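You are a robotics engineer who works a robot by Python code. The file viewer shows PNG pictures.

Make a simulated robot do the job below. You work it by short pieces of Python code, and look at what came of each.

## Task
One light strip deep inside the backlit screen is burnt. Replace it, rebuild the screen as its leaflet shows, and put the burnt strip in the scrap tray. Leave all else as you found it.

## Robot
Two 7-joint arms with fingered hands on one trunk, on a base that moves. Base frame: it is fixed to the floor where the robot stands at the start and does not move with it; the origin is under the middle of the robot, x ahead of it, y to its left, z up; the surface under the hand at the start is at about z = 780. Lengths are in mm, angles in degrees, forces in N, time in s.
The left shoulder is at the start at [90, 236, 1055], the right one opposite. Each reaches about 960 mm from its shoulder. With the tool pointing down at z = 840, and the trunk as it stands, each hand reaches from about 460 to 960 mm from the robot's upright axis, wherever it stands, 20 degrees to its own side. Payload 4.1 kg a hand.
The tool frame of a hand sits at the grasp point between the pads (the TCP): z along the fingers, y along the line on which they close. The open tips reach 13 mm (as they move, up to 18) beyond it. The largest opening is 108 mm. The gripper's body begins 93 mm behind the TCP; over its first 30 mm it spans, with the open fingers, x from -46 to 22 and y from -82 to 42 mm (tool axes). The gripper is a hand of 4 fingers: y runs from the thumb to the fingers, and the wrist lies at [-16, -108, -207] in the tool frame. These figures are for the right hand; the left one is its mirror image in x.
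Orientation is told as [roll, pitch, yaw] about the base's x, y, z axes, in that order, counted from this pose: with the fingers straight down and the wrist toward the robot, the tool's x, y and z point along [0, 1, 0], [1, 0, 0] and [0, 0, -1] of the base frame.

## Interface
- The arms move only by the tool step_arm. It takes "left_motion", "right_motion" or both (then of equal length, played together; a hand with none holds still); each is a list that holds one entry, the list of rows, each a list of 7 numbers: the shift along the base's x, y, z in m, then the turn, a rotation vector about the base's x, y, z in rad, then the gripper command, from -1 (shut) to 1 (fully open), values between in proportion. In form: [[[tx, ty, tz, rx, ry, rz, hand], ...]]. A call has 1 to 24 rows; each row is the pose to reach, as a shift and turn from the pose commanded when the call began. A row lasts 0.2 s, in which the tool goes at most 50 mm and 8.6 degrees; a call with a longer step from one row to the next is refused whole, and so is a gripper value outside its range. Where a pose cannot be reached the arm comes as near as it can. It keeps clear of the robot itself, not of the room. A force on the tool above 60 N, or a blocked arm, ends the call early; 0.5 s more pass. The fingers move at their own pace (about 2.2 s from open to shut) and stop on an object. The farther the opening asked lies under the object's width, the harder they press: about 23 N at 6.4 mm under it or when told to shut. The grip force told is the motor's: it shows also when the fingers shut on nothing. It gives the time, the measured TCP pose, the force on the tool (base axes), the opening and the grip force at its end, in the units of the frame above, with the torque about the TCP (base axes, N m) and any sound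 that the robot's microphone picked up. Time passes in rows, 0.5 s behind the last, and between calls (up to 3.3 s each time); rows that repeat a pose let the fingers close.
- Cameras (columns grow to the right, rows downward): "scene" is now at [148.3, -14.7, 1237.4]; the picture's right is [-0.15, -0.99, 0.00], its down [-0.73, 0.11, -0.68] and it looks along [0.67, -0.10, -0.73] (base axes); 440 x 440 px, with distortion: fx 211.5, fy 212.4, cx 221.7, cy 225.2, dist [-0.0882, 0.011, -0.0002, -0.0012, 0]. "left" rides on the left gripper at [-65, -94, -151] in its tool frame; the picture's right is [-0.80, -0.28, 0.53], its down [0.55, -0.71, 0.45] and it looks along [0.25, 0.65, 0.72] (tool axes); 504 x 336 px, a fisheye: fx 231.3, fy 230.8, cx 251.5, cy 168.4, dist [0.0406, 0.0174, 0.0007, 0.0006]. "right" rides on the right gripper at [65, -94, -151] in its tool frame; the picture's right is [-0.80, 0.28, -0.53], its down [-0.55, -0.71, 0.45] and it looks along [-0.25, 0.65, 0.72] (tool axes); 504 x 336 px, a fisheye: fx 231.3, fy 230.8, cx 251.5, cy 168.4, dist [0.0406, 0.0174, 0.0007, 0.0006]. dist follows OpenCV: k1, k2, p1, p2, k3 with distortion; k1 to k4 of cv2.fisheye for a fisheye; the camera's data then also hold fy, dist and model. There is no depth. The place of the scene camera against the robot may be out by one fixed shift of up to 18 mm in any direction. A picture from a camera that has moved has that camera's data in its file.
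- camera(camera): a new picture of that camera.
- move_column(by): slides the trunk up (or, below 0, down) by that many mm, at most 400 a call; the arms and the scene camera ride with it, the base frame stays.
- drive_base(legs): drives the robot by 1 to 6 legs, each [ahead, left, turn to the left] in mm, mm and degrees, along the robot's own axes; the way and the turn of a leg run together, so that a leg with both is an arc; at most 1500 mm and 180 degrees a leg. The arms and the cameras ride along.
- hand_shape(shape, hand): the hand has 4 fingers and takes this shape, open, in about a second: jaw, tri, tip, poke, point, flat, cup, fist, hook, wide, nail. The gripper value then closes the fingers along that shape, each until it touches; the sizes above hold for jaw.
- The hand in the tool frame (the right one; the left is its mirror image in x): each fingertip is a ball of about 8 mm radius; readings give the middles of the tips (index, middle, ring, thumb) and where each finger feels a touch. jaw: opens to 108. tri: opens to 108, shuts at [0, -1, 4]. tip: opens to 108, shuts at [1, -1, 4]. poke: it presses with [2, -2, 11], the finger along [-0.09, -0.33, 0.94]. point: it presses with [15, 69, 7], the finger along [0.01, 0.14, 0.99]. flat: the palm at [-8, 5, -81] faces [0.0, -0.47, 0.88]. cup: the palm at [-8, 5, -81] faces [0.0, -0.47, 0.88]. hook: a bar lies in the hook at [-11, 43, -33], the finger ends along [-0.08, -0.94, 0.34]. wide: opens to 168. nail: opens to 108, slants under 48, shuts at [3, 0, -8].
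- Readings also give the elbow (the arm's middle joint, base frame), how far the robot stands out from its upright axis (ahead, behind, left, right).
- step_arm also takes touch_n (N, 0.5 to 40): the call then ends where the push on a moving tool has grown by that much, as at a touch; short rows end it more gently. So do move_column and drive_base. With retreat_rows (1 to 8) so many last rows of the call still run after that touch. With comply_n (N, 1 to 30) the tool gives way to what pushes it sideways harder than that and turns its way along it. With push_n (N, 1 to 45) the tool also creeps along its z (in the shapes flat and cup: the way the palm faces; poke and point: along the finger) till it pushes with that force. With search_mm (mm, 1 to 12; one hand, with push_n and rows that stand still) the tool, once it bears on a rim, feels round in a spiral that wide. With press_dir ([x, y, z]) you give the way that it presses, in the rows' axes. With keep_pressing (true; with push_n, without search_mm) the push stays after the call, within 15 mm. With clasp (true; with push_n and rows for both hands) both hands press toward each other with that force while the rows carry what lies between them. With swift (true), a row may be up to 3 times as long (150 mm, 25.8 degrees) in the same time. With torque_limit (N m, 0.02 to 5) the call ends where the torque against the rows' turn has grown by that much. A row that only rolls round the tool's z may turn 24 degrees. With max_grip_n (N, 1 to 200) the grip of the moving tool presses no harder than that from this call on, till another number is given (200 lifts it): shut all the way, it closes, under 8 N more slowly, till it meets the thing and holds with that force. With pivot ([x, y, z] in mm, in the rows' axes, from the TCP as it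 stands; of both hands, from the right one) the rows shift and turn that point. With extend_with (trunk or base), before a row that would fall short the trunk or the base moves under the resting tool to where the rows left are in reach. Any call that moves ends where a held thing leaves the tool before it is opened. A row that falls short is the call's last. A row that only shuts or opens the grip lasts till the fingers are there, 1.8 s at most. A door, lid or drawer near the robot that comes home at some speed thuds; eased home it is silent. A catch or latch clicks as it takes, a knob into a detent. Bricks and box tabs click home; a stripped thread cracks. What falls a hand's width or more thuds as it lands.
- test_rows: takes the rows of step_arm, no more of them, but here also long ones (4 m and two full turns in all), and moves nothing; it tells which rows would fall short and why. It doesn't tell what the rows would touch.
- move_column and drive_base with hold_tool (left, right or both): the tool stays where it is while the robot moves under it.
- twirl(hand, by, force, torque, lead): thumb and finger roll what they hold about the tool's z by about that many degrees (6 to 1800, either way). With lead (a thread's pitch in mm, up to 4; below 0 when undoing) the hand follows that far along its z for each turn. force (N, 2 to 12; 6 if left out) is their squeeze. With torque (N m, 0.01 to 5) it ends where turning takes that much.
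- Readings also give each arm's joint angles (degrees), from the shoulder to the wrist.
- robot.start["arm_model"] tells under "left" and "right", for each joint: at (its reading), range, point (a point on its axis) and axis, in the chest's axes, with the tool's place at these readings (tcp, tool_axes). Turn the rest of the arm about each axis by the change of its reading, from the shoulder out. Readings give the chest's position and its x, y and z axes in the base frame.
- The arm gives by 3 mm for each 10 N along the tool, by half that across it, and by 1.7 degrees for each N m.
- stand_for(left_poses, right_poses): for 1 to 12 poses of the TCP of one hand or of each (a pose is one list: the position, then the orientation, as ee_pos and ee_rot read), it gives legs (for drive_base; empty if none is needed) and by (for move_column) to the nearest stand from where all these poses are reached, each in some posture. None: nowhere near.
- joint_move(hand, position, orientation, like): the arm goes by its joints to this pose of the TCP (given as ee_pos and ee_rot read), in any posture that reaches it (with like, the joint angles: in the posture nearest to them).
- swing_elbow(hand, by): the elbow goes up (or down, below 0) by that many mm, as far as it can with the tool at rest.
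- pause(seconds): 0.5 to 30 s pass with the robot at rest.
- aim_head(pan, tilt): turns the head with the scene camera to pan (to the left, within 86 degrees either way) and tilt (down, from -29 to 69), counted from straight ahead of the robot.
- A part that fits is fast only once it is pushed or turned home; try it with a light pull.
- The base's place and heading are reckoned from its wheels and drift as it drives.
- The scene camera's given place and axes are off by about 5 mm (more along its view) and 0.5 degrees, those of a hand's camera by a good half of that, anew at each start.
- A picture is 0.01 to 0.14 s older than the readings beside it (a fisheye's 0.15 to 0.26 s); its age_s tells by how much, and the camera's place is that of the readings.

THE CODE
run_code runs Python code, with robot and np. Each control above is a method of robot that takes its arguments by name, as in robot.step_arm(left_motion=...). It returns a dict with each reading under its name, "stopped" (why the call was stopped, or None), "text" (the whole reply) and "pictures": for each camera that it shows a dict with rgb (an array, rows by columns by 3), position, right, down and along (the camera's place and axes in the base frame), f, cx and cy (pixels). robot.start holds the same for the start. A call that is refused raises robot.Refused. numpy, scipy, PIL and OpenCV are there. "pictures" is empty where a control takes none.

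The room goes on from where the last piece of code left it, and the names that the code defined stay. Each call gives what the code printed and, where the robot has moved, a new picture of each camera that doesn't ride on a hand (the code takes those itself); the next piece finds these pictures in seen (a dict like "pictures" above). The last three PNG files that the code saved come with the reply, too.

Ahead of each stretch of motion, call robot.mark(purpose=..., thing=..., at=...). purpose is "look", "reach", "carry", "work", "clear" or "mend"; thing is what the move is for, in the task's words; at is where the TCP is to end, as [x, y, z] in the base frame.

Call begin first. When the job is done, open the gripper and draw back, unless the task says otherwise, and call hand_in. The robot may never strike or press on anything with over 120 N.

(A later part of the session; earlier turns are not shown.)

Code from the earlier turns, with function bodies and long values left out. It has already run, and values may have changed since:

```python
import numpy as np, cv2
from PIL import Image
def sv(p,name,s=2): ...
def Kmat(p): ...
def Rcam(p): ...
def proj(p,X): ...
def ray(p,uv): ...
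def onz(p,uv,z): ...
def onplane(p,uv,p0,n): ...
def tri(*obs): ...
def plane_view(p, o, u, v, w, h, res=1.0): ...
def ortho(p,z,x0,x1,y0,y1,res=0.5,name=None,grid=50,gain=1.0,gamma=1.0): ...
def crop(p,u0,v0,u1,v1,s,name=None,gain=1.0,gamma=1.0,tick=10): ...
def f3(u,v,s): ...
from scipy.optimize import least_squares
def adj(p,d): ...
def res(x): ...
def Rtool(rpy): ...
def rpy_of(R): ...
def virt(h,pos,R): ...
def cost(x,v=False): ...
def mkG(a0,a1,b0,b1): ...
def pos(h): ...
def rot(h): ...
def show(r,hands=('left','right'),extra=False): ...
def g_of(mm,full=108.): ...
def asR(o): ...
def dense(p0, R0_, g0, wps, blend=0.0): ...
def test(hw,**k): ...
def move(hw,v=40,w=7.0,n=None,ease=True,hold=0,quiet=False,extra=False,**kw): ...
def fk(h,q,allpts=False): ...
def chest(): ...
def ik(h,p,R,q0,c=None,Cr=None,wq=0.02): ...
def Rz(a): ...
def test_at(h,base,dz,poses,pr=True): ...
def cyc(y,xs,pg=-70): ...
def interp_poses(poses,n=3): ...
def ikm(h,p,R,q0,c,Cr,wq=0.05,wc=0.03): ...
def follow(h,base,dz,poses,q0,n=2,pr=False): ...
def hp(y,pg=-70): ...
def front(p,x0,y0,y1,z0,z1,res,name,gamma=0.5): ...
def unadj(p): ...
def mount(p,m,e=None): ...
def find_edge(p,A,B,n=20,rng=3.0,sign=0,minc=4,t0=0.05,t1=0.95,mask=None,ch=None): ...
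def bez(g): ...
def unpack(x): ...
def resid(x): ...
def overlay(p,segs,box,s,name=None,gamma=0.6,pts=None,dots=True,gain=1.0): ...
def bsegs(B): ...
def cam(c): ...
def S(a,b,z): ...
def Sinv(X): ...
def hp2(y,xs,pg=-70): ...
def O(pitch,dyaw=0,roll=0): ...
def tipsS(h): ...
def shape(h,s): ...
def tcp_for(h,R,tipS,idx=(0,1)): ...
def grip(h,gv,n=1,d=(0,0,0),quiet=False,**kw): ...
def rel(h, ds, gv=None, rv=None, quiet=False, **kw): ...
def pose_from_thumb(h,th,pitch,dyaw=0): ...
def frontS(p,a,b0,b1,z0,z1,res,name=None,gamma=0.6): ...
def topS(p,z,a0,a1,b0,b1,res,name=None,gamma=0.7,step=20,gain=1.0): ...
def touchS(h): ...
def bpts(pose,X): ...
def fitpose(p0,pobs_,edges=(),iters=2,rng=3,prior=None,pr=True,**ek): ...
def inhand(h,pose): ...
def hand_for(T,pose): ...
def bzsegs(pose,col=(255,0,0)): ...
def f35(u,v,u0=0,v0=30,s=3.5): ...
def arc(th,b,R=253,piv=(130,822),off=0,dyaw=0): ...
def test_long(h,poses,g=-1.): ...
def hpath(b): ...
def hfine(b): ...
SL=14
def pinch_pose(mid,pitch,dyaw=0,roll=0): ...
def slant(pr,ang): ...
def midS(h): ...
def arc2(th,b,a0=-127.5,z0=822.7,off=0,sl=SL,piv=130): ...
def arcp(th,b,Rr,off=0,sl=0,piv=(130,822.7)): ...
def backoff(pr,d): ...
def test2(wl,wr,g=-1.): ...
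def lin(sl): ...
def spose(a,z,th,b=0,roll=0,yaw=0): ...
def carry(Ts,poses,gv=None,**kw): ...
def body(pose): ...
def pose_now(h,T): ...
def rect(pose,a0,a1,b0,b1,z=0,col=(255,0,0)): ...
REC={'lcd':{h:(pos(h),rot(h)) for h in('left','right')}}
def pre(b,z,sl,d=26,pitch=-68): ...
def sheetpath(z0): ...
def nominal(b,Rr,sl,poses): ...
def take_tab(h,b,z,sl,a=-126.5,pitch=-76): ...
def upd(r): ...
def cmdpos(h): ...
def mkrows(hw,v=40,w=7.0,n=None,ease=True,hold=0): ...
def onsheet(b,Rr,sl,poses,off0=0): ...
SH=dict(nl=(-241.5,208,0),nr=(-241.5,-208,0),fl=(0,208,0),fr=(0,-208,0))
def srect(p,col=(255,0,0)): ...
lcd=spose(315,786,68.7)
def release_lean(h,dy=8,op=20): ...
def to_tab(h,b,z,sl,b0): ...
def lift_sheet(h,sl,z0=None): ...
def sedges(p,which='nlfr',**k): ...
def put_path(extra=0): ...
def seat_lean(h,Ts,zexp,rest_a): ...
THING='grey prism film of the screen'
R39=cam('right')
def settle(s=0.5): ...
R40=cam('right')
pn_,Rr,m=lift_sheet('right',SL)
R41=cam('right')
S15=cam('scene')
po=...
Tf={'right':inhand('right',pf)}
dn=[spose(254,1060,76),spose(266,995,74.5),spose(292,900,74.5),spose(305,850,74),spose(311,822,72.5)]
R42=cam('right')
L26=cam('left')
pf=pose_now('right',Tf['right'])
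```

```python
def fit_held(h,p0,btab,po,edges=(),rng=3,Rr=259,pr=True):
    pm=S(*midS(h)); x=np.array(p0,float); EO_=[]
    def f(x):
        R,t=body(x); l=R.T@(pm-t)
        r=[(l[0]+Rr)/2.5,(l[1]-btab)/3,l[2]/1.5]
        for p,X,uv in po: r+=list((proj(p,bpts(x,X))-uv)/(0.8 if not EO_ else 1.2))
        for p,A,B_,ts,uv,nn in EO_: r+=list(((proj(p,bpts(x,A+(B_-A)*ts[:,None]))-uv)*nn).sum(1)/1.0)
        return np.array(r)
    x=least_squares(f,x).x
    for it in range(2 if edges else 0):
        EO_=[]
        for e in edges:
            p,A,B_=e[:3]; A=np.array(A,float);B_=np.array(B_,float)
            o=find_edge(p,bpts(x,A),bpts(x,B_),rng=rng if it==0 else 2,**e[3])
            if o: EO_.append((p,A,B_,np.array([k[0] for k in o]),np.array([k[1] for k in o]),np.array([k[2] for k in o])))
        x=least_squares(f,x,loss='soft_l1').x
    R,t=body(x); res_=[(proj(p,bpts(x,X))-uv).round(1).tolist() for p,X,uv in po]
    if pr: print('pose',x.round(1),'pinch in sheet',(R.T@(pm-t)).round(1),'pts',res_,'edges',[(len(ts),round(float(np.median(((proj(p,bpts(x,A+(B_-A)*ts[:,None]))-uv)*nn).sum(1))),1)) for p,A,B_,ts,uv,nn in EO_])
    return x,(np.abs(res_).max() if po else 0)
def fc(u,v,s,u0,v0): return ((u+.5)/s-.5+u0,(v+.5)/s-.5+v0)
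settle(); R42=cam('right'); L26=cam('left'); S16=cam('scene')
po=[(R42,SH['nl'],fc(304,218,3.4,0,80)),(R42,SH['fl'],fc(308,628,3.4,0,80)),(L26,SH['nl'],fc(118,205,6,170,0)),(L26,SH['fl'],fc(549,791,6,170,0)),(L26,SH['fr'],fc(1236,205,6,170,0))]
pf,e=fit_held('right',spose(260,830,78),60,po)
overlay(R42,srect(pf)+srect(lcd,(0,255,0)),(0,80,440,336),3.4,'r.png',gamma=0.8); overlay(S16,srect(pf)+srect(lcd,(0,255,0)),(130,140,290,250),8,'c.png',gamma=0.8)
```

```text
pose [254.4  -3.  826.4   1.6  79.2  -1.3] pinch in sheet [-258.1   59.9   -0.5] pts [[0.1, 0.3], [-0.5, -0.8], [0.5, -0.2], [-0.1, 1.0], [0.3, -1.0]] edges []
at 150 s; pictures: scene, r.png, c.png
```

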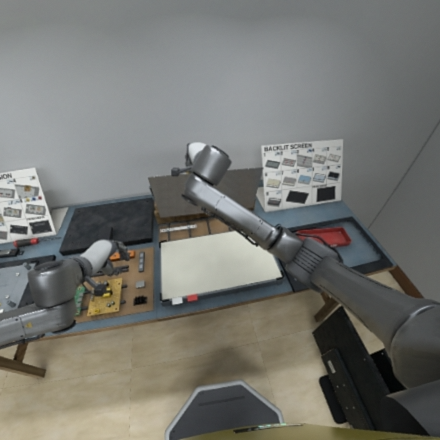

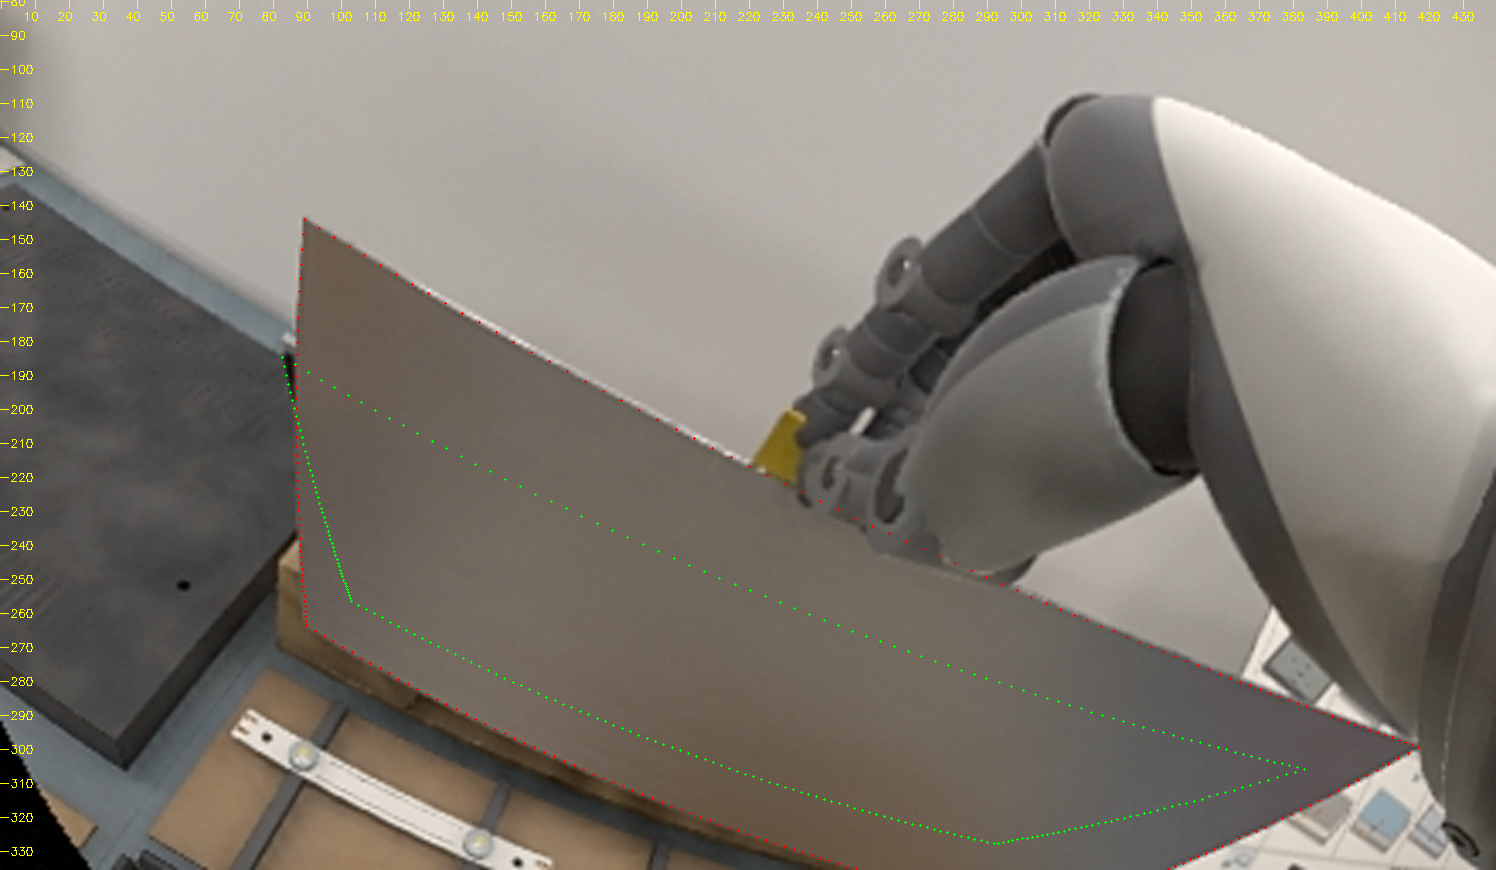

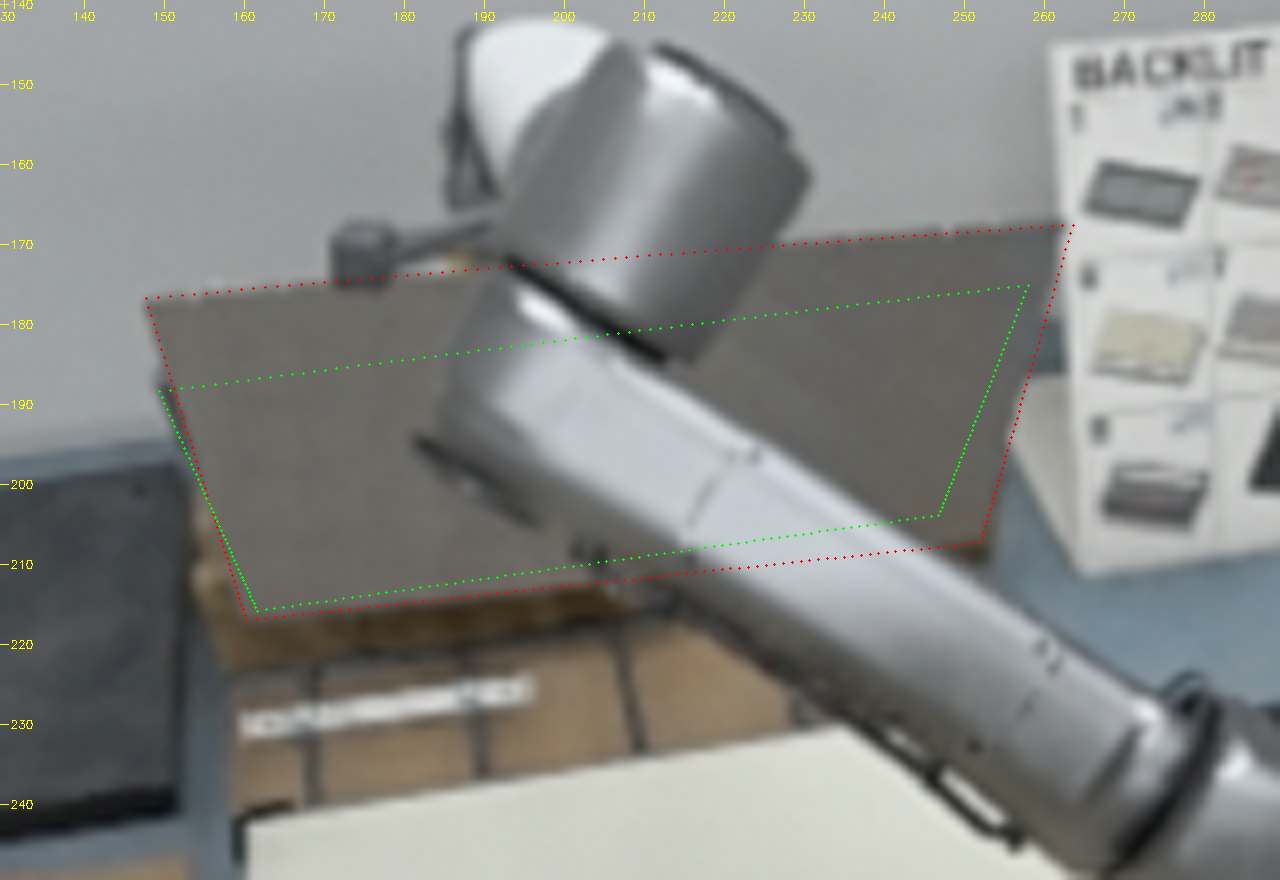

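```python
Tf={'right':inhand('right',pf)}
w=[spose(236,850,79),spose(205,1000,79),spose(205,1072,79),spose(262,1072,80)]
print(hand_for(Tf['right'],w[-1])[0]); carry(Tf,w,dry=True)
robot.mark(purpose='mend',thing=THING,at=list(hand_for(Tf['right'],w[-1])[0]))
r=carry(Tf,w,v=[18,38,38,25],w=4,hold=2); settle()
R43=cam('right'); S17=cam('scene'); pf=pose_now('right',Tf['right']); print(pf)
overlay(R43,srect(pf)+srect(lcd,(0,255,0)),(0,80,440,336),3.4,'r.png',gamma=0.8); overlay(S17,srect(pf)+srect(lcd,(0,255,0)),(110,80,300,230),7,'c.png',gamma=0.8)
```

```text
[ 807.36   23.98 1328.32]
9 rows; every row is in reach
right fingertips at the last pose, as now bent (base frame): [[813.0, 36.0, 1327.0], [815.0, 19.0, 1325.0], [775.0, -12.0, 1384.0], [803.0, 29.0, 1323.0]]
t 153.8 stopped: None
  right [806.9, 27.1, 1326.7] [8.5, -27.5, 3.1] F [-0.9, 0.5, -1.6] T [0.03, 0.01, 0.0] open 0.2 gf 23.0
  * left_mean force : [0.02, 0.09, -0.25]
  * right_mean force : [0.21, 0.14, -0.43]
  * right_touch : [[9.7, 0.5, 3.6], [-7.7, 1.0, 3.6], None, [0.3, 0.3, 3.1]]
  * right joints allow a turn about the tool's z of : [90.0, -110.0]
[ 261.34    1.85 1070.6    -0.18   79.96   -0.02]
at 154 s; pictures: scene, r.png, c.png
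```

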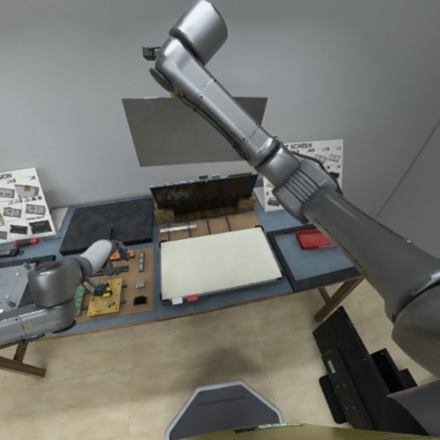

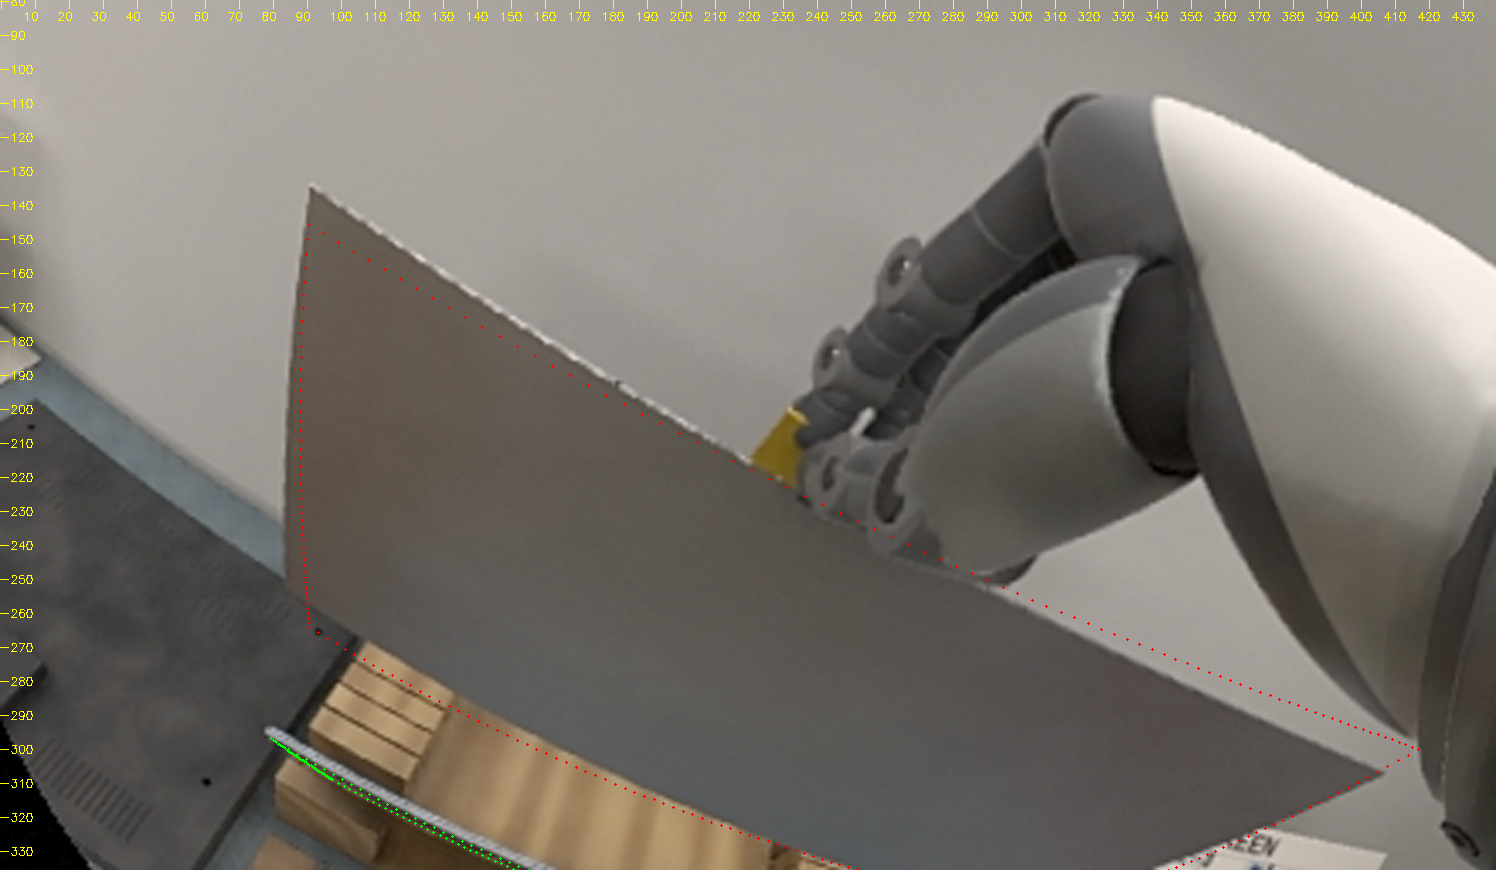

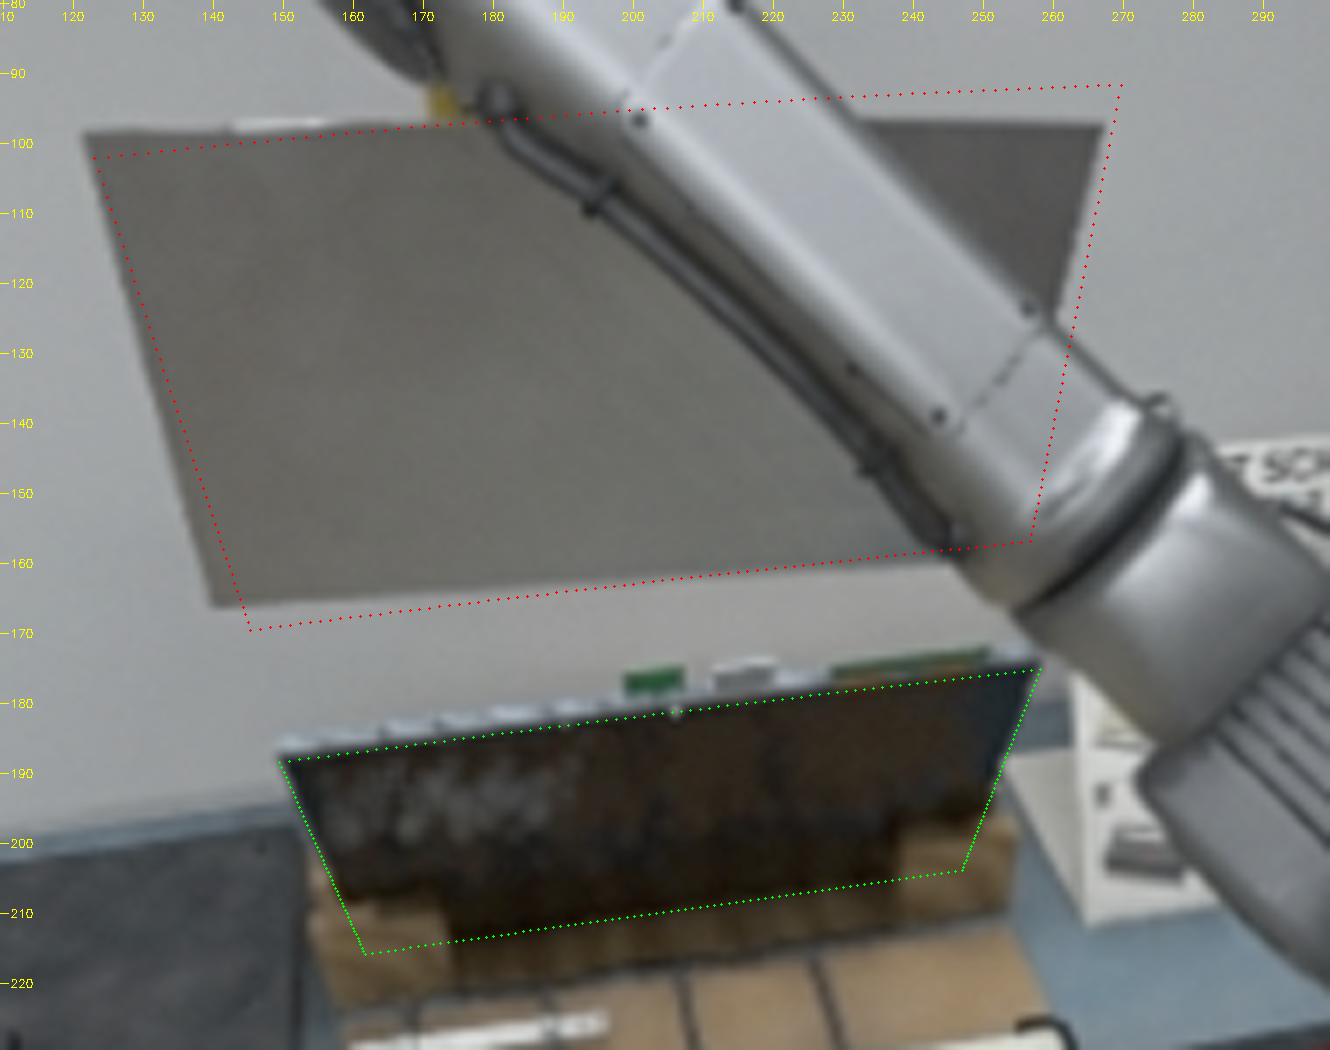

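```python
po=[(R43,SH['nl'],fc(311,187,3.4,0,80)),(R43,SH['fl'],fc(286,591,3.4,0,80)),(R43,SH['nr'],fc(1387,773,3.4,0,80)),(S17,SH['nl'],(121.2,98.3)),(S17,SH['fl'],(139.8,166.3)),(S17,SH['nr'],(267.5,97.3))]
pf,e=fit_held('right',pf,60,po)
assert e<2
Tf={'right':inhand('right',pf)}
dn=[spose(262,1050,80),spose(268,1000,79),spose(294,900,78),spose(308,850,76),spose(314,822,73)]
robot.mark(purpose='carry',thing=THING,at=list(hand_for(Tf['right'],dn[-1])[0]))
r=carry(Tf,dn,v=[20,30,30,25,15],w=4,hold=1)
R44=cam('right'); L27=cam('left'); pf=pose_now('right',Tf['right']); print(pf)
overlay(R44,srect(pf)+srect(lcd,(0,255,0)),(0,80,440,336),3.4,'r.png',gamma=0.8); overlay(L27,srect(pf)+srect(lcd,(0,255,0)),(170,0,400,170),6,'l.png',gamma=0.7)
```

```text
pose [ 264.8   18.7 1068.8    3.4   79.1   -0.2] pinch in sheet [-257.4   58.6   -0.2] pts [[-0.1, -0.0], [0.1, -0.2], [-0.2, -0.1], [-0.0, 0.0], [0.2, 0.5], [0.7, 0.2]] edges []
t 157.6 stopped: None
  right [828.4, 23.4, 1069.4] [4.5, -33.6, 5.1] F [-0.1, 0.4, -0.2] T [0.0, 0.04, -0.01] open 0.2 gf 23.0
  * right_touch : [[8.7, 1.1, 2.4], [-8.5, -0.4, 1.6], None, [1.5, -1.6, 3.5]]
  * right joints allow a turn about the tool's z of : [110.0, -60.0]
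[313.7   -0.76 821.23  -0.01  72.91  -0.05]
at 158 s; pictures: scene, r.png, l.png
```

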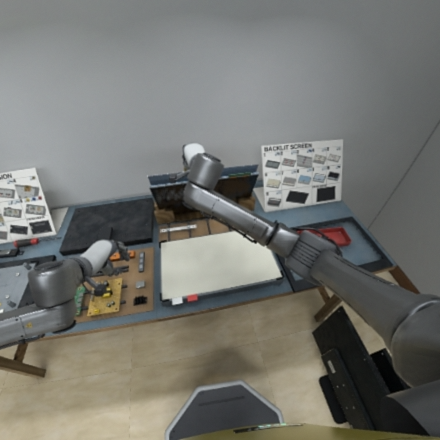

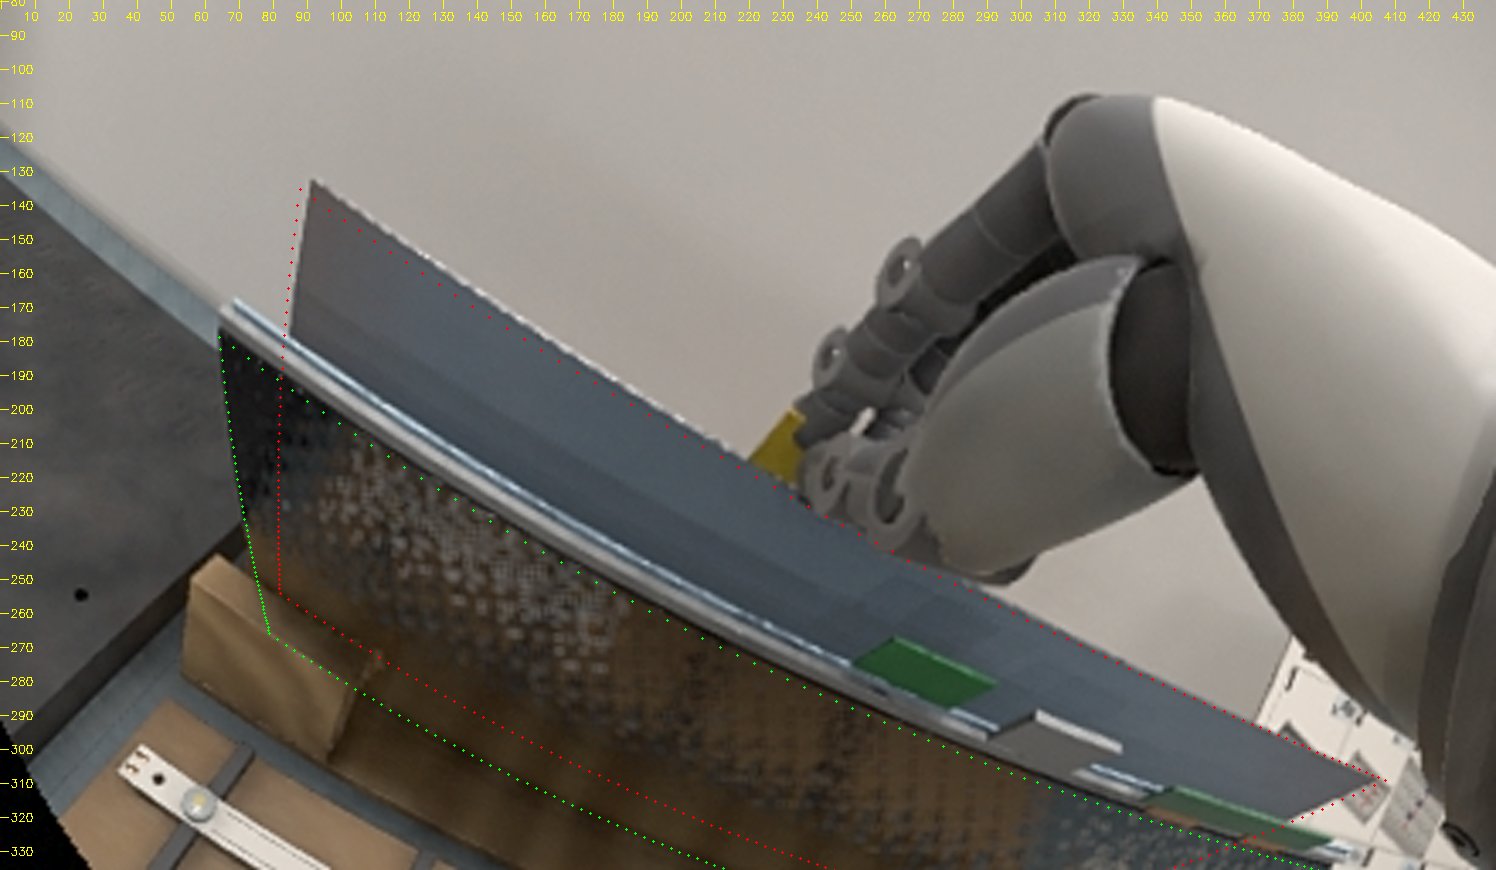

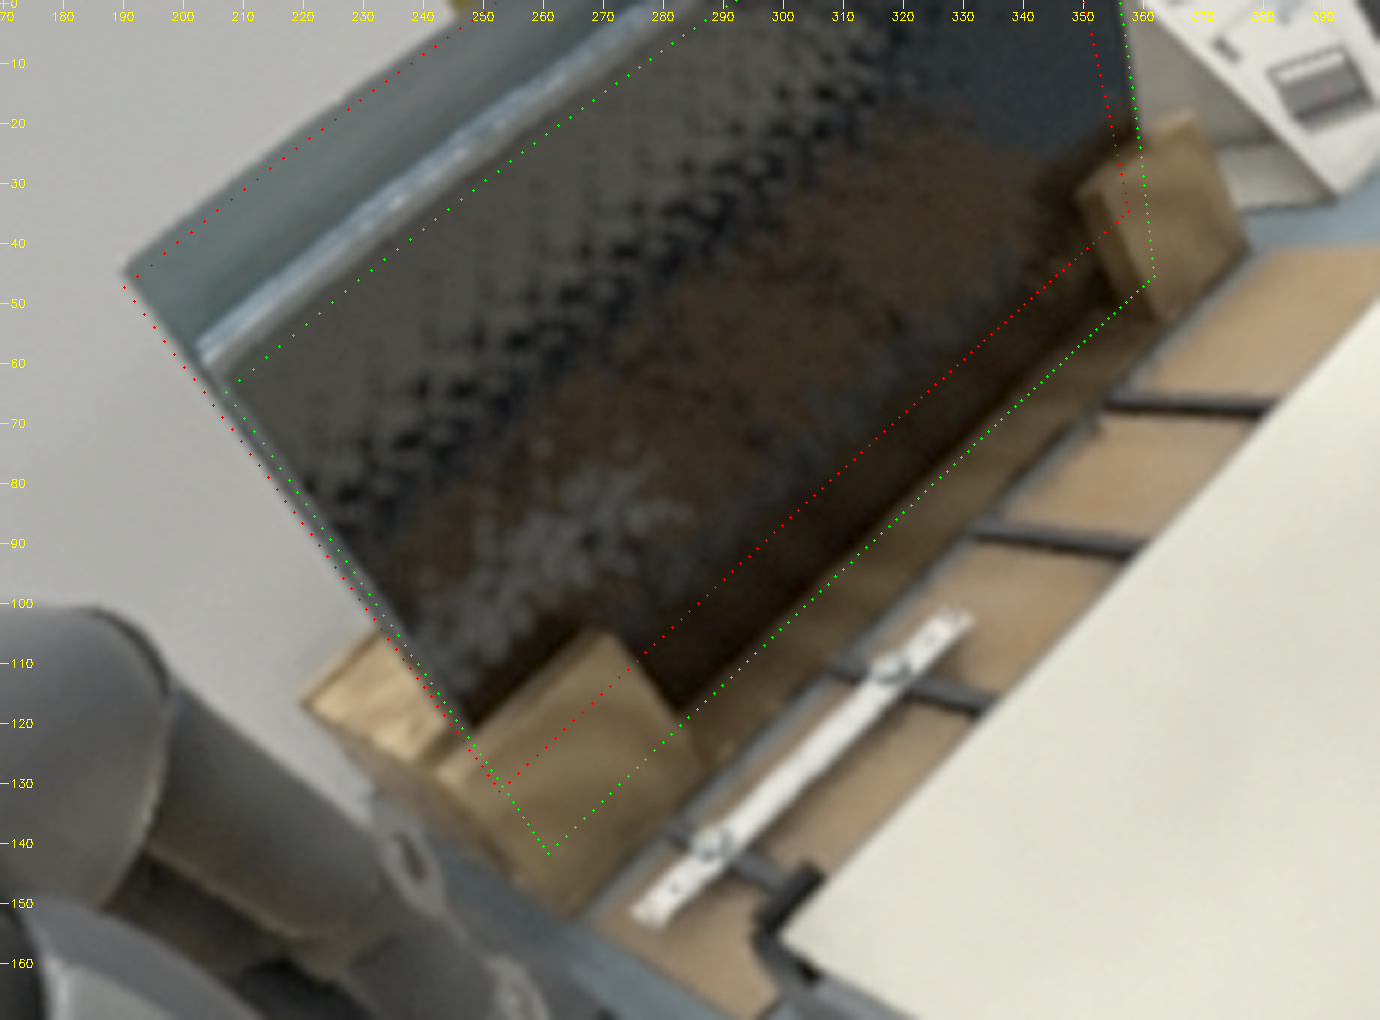

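```python
THING='grey prism film of the screen'
r=carry(Tf,[spose(315,811,70.8),spose(317,796,69.8)],v=[6,3],ease=False,touch_n=2.2,quiet=True)
m=midS('right'); print(r['stopped'] and 'touch',pose_now('right',Tf['right']).round(1),m.round(1))
dy=(m[0]-(321.3-(m[2]-786)*0.39))*0.93; print(dy)
robot.mark(purpose='clear',thing=THING,at=list(pos('right')))
release_lean('right',dy=float(np.clip(dy,0,12))); REC['grey']=(pos('right'),rot('right'))
R45=cam('right'); crop(R45,0,80,440,336,3.4,'r.png',gamma=0.8,tick=20)
L28=cam('left')
lw=[(S(-50,290,935),O(-20,-16)),(S(-110,220,920),O(-40,-8)),(S(-150,150,880),O(-58,0,-6)),(*slant(pinch_pose((-156,115,845),-68),-14),g_of(16)),pre(110,815.5,-14,pitch=-73)]
rw=[backoff((pos('right'),rot('right')),42),slant(pinch_pose((60,0,1040),-30),SL),slant(pinch_pose((-70,-70,965),-50),SL),(*slant(pinch_pose((-130,-112,915),-66),SL),g_of(24)),backoff(arcp(15,-110,228,3,SL,piv=(130,815)),55)]
test({'left':lw,'right':rw},v=45,w=7.5)
```

```text
touch [316.7  -0.4 803.4  -0.1  70.3   0. ] [ 229.7   58.6 1045.3]
8.825223626986864
released 21.3 None [ 222.7   55.6 1039.8]
12 rows; every row is in reach
left fingertips at the last pose, as now bent (base frame): [[443.0, 45.0, 837.0], [446.0, 63.0, 837.0], [381.0, 92.0, 827.0], [432.0, 55.0, 799.0]]
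right fingertips at the last pose, as now bent (base frame): [[467.0, -168.0, 909.0], [472.0, -186.0, 908.0], [411.0, -222.0, 901.0], [458.0, -178.0, 874.0]]
at 162 s; pictures: scene, r.png
```

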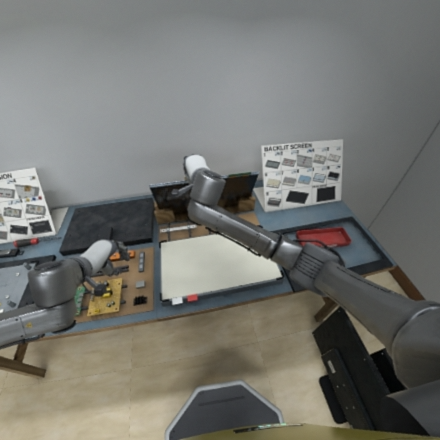

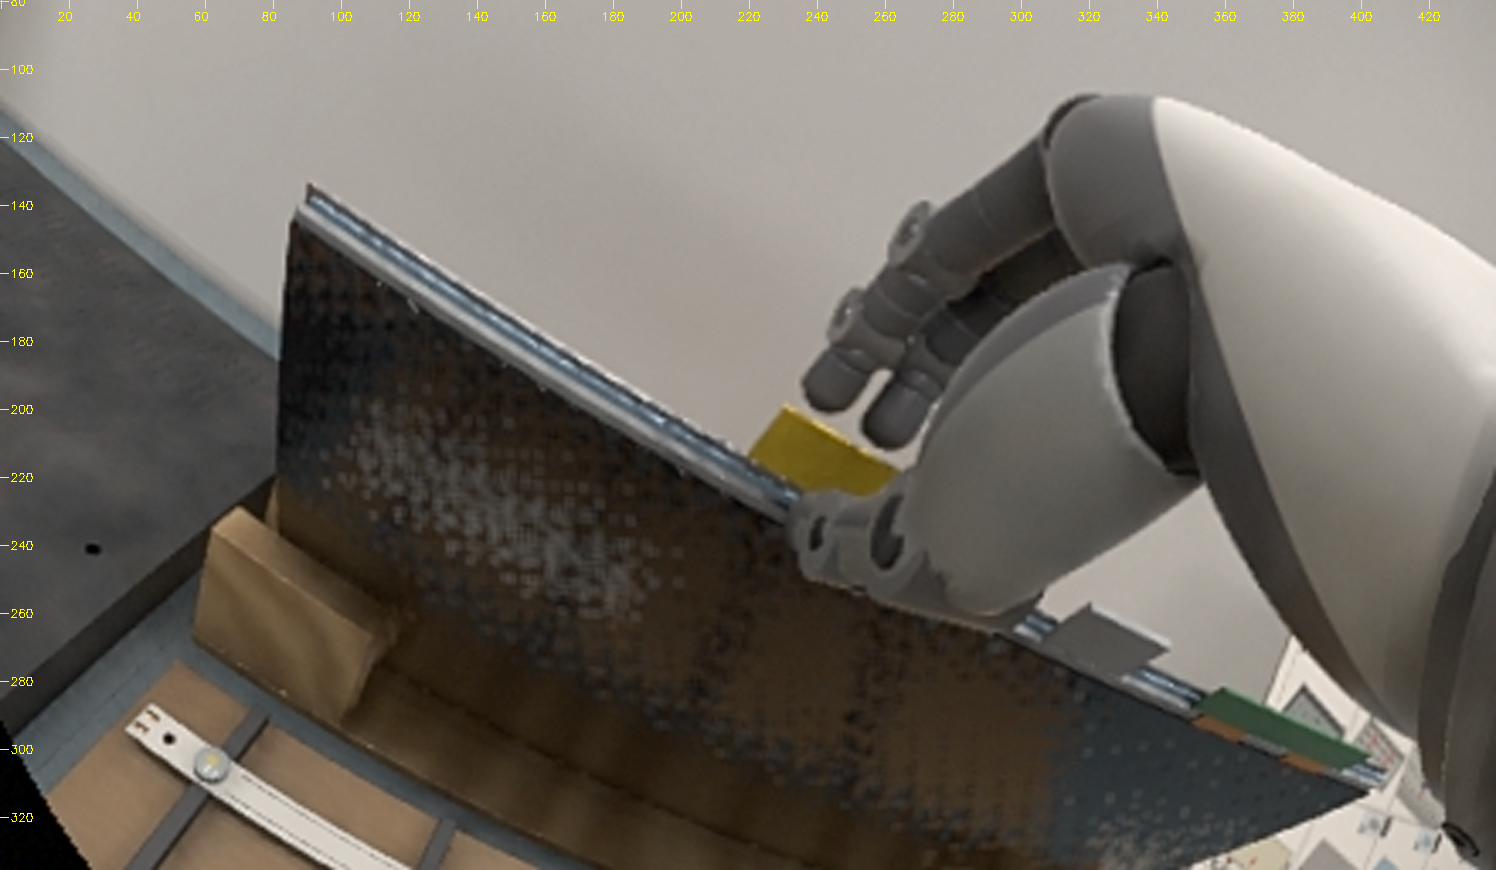

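```python
import inspect
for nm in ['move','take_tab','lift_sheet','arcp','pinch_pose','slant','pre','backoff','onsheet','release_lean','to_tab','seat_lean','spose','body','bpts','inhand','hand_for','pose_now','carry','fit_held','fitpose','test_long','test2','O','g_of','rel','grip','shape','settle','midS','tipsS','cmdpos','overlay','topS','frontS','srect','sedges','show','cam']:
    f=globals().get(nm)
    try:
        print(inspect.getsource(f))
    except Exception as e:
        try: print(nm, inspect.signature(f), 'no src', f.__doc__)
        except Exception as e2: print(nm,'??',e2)
```

```text
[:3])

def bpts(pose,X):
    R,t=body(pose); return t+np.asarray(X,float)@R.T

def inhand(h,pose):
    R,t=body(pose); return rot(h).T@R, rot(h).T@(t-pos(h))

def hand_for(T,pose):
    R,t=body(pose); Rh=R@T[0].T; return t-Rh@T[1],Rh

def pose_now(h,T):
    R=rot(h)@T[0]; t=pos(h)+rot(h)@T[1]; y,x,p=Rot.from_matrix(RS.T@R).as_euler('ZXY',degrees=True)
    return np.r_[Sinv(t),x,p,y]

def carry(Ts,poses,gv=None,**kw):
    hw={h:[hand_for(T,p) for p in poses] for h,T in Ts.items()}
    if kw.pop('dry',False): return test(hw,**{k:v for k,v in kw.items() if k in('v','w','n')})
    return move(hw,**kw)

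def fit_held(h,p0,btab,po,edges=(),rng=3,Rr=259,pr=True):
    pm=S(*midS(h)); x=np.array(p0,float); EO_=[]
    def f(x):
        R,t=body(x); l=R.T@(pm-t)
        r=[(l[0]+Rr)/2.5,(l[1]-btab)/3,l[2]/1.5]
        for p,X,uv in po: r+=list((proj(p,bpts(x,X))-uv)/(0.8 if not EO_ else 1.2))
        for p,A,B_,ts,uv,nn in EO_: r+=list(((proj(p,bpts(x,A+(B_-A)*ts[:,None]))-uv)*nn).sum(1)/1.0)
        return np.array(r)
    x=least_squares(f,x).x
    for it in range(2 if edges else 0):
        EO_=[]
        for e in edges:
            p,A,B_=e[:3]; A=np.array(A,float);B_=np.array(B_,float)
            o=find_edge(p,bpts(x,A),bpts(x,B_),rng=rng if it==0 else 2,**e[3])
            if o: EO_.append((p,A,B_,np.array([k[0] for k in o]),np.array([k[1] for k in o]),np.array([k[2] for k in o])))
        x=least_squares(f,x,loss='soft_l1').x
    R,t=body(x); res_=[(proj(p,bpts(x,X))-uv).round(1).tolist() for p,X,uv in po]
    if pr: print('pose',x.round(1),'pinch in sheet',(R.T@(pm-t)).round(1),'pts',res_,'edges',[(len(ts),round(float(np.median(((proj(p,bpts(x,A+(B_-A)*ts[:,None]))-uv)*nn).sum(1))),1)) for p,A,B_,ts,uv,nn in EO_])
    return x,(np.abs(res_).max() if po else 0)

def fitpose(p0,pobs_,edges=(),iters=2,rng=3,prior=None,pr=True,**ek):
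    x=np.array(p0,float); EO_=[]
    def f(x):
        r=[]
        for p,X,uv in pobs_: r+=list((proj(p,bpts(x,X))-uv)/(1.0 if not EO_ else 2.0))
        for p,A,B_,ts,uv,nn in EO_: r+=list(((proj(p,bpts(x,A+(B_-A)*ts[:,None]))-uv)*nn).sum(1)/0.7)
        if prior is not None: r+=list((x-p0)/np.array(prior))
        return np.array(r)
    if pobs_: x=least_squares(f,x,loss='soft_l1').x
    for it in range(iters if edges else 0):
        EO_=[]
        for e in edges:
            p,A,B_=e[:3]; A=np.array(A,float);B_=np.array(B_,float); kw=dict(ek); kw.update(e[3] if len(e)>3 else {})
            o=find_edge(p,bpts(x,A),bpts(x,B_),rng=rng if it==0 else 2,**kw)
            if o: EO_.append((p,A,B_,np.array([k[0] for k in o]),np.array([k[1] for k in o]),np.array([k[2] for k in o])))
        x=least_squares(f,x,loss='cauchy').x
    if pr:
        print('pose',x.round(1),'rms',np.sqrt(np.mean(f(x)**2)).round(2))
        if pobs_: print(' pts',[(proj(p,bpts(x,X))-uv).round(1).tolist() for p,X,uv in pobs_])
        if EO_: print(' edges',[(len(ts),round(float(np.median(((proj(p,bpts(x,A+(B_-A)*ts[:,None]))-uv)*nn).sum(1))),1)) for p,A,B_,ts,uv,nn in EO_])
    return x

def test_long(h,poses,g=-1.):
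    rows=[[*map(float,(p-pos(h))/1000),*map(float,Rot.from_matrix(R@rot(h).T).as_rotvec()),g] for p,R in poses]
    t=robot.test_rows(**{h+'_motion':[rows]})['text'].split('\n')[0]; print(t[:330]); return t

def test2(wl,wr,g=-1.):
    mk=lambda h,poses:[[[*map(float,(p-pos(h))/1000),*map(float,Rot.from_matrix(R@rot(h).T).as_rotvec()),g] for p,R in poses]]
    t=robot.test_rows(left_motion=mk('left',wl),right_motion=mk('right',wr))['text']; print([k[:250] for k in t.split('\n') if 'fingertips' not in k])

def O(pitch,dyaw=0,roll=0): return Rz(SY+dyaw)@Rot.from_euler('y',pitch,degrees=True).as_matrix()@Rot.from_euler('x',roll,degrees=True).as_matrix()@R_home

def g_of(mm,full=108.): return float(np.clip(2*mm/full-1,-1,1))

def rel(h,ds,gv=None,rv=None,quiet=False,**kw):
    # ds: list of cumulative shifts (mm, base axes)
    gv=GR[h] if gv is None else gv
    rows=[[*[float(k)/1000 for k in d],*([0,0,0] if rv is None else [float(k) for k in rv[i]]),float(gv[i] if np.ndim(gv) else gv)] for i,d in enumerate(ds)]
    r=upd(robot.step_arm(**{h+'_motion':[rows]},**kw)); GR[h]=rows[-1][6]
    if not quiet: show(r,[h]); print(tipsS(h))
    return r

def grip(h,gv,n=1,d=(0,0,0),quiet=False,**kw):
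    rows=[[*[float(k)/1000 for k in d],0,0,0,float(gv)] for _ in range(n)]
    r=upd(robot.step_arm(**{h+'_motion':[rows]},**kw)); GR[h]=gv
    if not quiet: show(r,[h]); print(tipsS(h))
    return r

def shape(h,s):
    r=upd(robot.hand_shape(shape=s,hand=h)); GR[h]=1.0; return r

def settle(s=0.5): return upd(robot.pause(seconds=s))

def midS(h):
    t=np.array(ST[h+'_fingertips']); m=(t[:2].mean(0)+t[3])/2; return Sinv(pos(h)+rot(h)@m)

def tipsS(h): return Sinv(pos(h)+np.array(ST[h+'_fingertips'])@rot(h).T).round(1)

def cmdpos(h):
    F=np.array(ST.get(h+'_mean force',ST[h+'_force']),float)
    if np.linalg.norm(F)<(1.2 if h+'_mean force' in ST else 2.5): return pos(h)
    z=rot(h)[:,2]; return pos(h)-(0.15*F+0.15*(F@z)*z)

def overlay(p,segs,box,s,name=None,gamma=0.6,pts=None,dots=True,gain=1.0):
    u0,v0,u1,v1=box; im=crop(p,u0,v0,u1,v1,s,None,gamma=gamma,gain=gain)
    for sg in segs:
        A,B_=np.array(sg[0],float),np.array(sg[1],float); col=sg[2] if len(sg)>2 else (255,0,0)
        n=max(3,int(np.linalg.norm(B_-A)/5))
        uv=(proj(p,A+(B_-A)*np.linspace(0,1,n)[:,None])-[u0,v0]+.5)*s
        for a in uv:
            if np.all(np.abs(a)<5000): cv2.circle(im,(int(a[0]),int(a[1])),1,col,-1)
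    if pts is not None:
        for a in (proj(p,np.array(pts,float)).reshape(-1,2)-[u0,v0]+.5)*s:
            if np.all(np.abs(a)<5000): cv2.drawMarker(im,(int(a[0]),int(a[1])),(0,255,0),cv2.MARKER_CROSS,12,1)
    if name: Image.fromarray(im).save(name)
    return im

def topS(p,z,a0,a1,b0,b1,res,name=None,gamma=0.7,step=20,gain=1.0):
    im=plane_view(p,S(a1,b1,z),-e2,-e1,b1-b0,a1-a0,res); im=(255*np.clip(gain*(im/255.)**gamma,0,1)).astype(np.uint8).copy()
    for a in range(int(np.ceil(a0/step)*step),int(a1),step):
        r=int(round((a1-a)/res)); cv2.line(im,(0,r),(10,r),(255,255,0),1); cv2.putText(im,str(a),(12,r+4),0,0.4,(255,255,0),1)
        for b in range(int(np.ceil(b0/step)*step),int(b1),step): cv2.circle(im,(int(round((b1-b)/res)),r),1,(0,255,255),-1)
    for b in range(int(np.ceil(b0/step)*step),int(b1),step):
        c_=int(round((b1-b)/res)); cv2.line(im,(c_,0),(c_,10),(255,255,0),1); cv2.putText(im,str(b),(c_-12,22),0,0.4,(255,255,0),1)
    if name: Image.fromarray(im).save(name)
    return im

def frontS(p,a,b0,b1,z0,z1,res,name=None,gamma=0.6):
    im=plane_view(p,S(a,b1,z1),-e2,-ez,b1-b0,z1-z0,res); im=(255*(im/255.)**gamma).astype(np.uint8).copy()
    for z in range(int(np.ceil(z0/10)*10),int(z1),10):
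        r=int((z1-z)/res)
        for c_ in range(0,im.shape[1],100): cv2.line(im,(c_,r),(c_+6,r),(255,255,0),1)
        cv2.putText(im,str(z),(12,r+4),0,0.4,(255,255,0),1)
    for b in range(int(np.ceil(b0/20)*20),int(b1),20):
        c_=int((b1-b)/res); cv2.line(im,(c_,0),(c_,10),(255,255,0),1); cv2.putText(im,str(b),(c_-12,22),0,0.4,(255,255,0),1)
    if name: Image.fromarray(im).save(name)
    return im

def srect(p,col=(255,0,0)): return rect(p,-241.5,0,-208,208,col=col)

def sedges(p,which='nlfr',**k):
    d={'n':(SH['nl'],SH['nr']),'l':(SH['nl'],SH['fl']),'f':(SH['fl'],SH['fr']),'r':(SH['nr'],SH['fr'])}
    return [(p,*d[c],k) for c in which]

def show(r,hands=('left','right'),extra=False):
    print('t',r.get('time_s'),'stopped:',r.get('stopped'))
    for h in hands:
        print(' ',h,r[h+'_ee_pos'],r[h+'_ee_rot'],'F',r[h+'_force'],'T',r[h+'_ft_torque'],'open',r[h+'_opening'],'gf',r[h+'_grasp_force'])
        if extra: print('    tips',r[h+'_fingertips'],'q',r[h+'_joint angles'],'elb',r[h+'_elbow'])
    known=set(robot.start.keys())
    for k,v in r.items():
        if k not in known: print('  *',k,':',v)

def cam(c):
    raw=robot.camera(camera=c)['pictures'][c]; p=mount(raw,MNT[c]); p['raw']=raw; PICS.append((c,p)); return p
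at 162 s; pictures: none, as the robot has not moved
```

```python
Pc=cam('scene'); Lc=cam('left'); Rc=cam('right')
sv(Pc,'a.png',2); sv(Lc,'b.png',2); sv(Rc,'c.png',2)
for nm,w_ in (('lw',lw),('rw',rw)):
    for k in w_: print(nm,Sinv(k[0]).round(1),np.round(rpy_of(k[1]),1),k[2] if len(k)>2 else None)
print(REC.keys())
for k,v in REC.items(): print(k,v)
print(lcd)
```

```text
lw [-50. 290. 935.] [ -0.  -20.  -12.6] None
lw [-110.  220.  920.] [  0.  -40.   -4.6] None
lw [-150.  150.  880.] [ -6.  -58.    3.4] None
lw [-158.9  115.9  847.1] [-14.  -68.    3.4] -0.7037037037037037
lw [-153.4  110.9  818.8] [-14.  -73.    3.4] None
rw [ 196.1   52.  1076.7] [  4.3 -36.2   5.3] None
rw [  58.9   -0.9 1043.4] [ 14.  -30.    3.4] None
rw [-72.2 -70.9 967.9] [ 14.  -50.    3.4] None
rw [-132.9 -112.9  917.2] [ 14.  -66.    3.4] -0.5555555555555556
rw [-144.1 -124.2  892.3] [ 14.  -72.    3.4] None
dict_keys(['lcd', 'frame', 'blue', 'grey'])
lcd {'left': (array([ 826.4,   68.5, 1005.5]), array([[ 0.02,  0.95,  0.31],
       [ 0.97,  0.05, -0.22],
       [-0.23,  0.31, -0.92]])), 'right': (array([ 829.2, -136.8, 1033.2]), array([[-0.13,  0.95,  0.3 ],
       [ 0.96,  0.05,  0.26],
       [ 0.23,  0.32, -0.92]]))}
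frame (array([ 814.5,  -76.1, 1039.1]), array([[-0.18,  0.91,  0.37],
       [ 0.95,  0.07,  0.3 ],
       [ 0.25,  0.41, -0.88]]))
blue (array([ 816.6,  -28.3, 1042.2]), array([[-0.25,  0.87,  0.42],
       [ 0.95,  0.14,  0.29],
       [ 0.2 ,  0.47, -0.86]]))
grey (array([ 812.4,   21.7, 1042.9]), array([[-0.14,  0.8 ,  0.58],
       [ 0.99,  0.07,  0.13],
       [ 0.06,  0.59, -0.8 ]]))
[315, 0, 786, 0, 68.7, 0]
at 162 s; pictures: a.png, b.png, c.png
```

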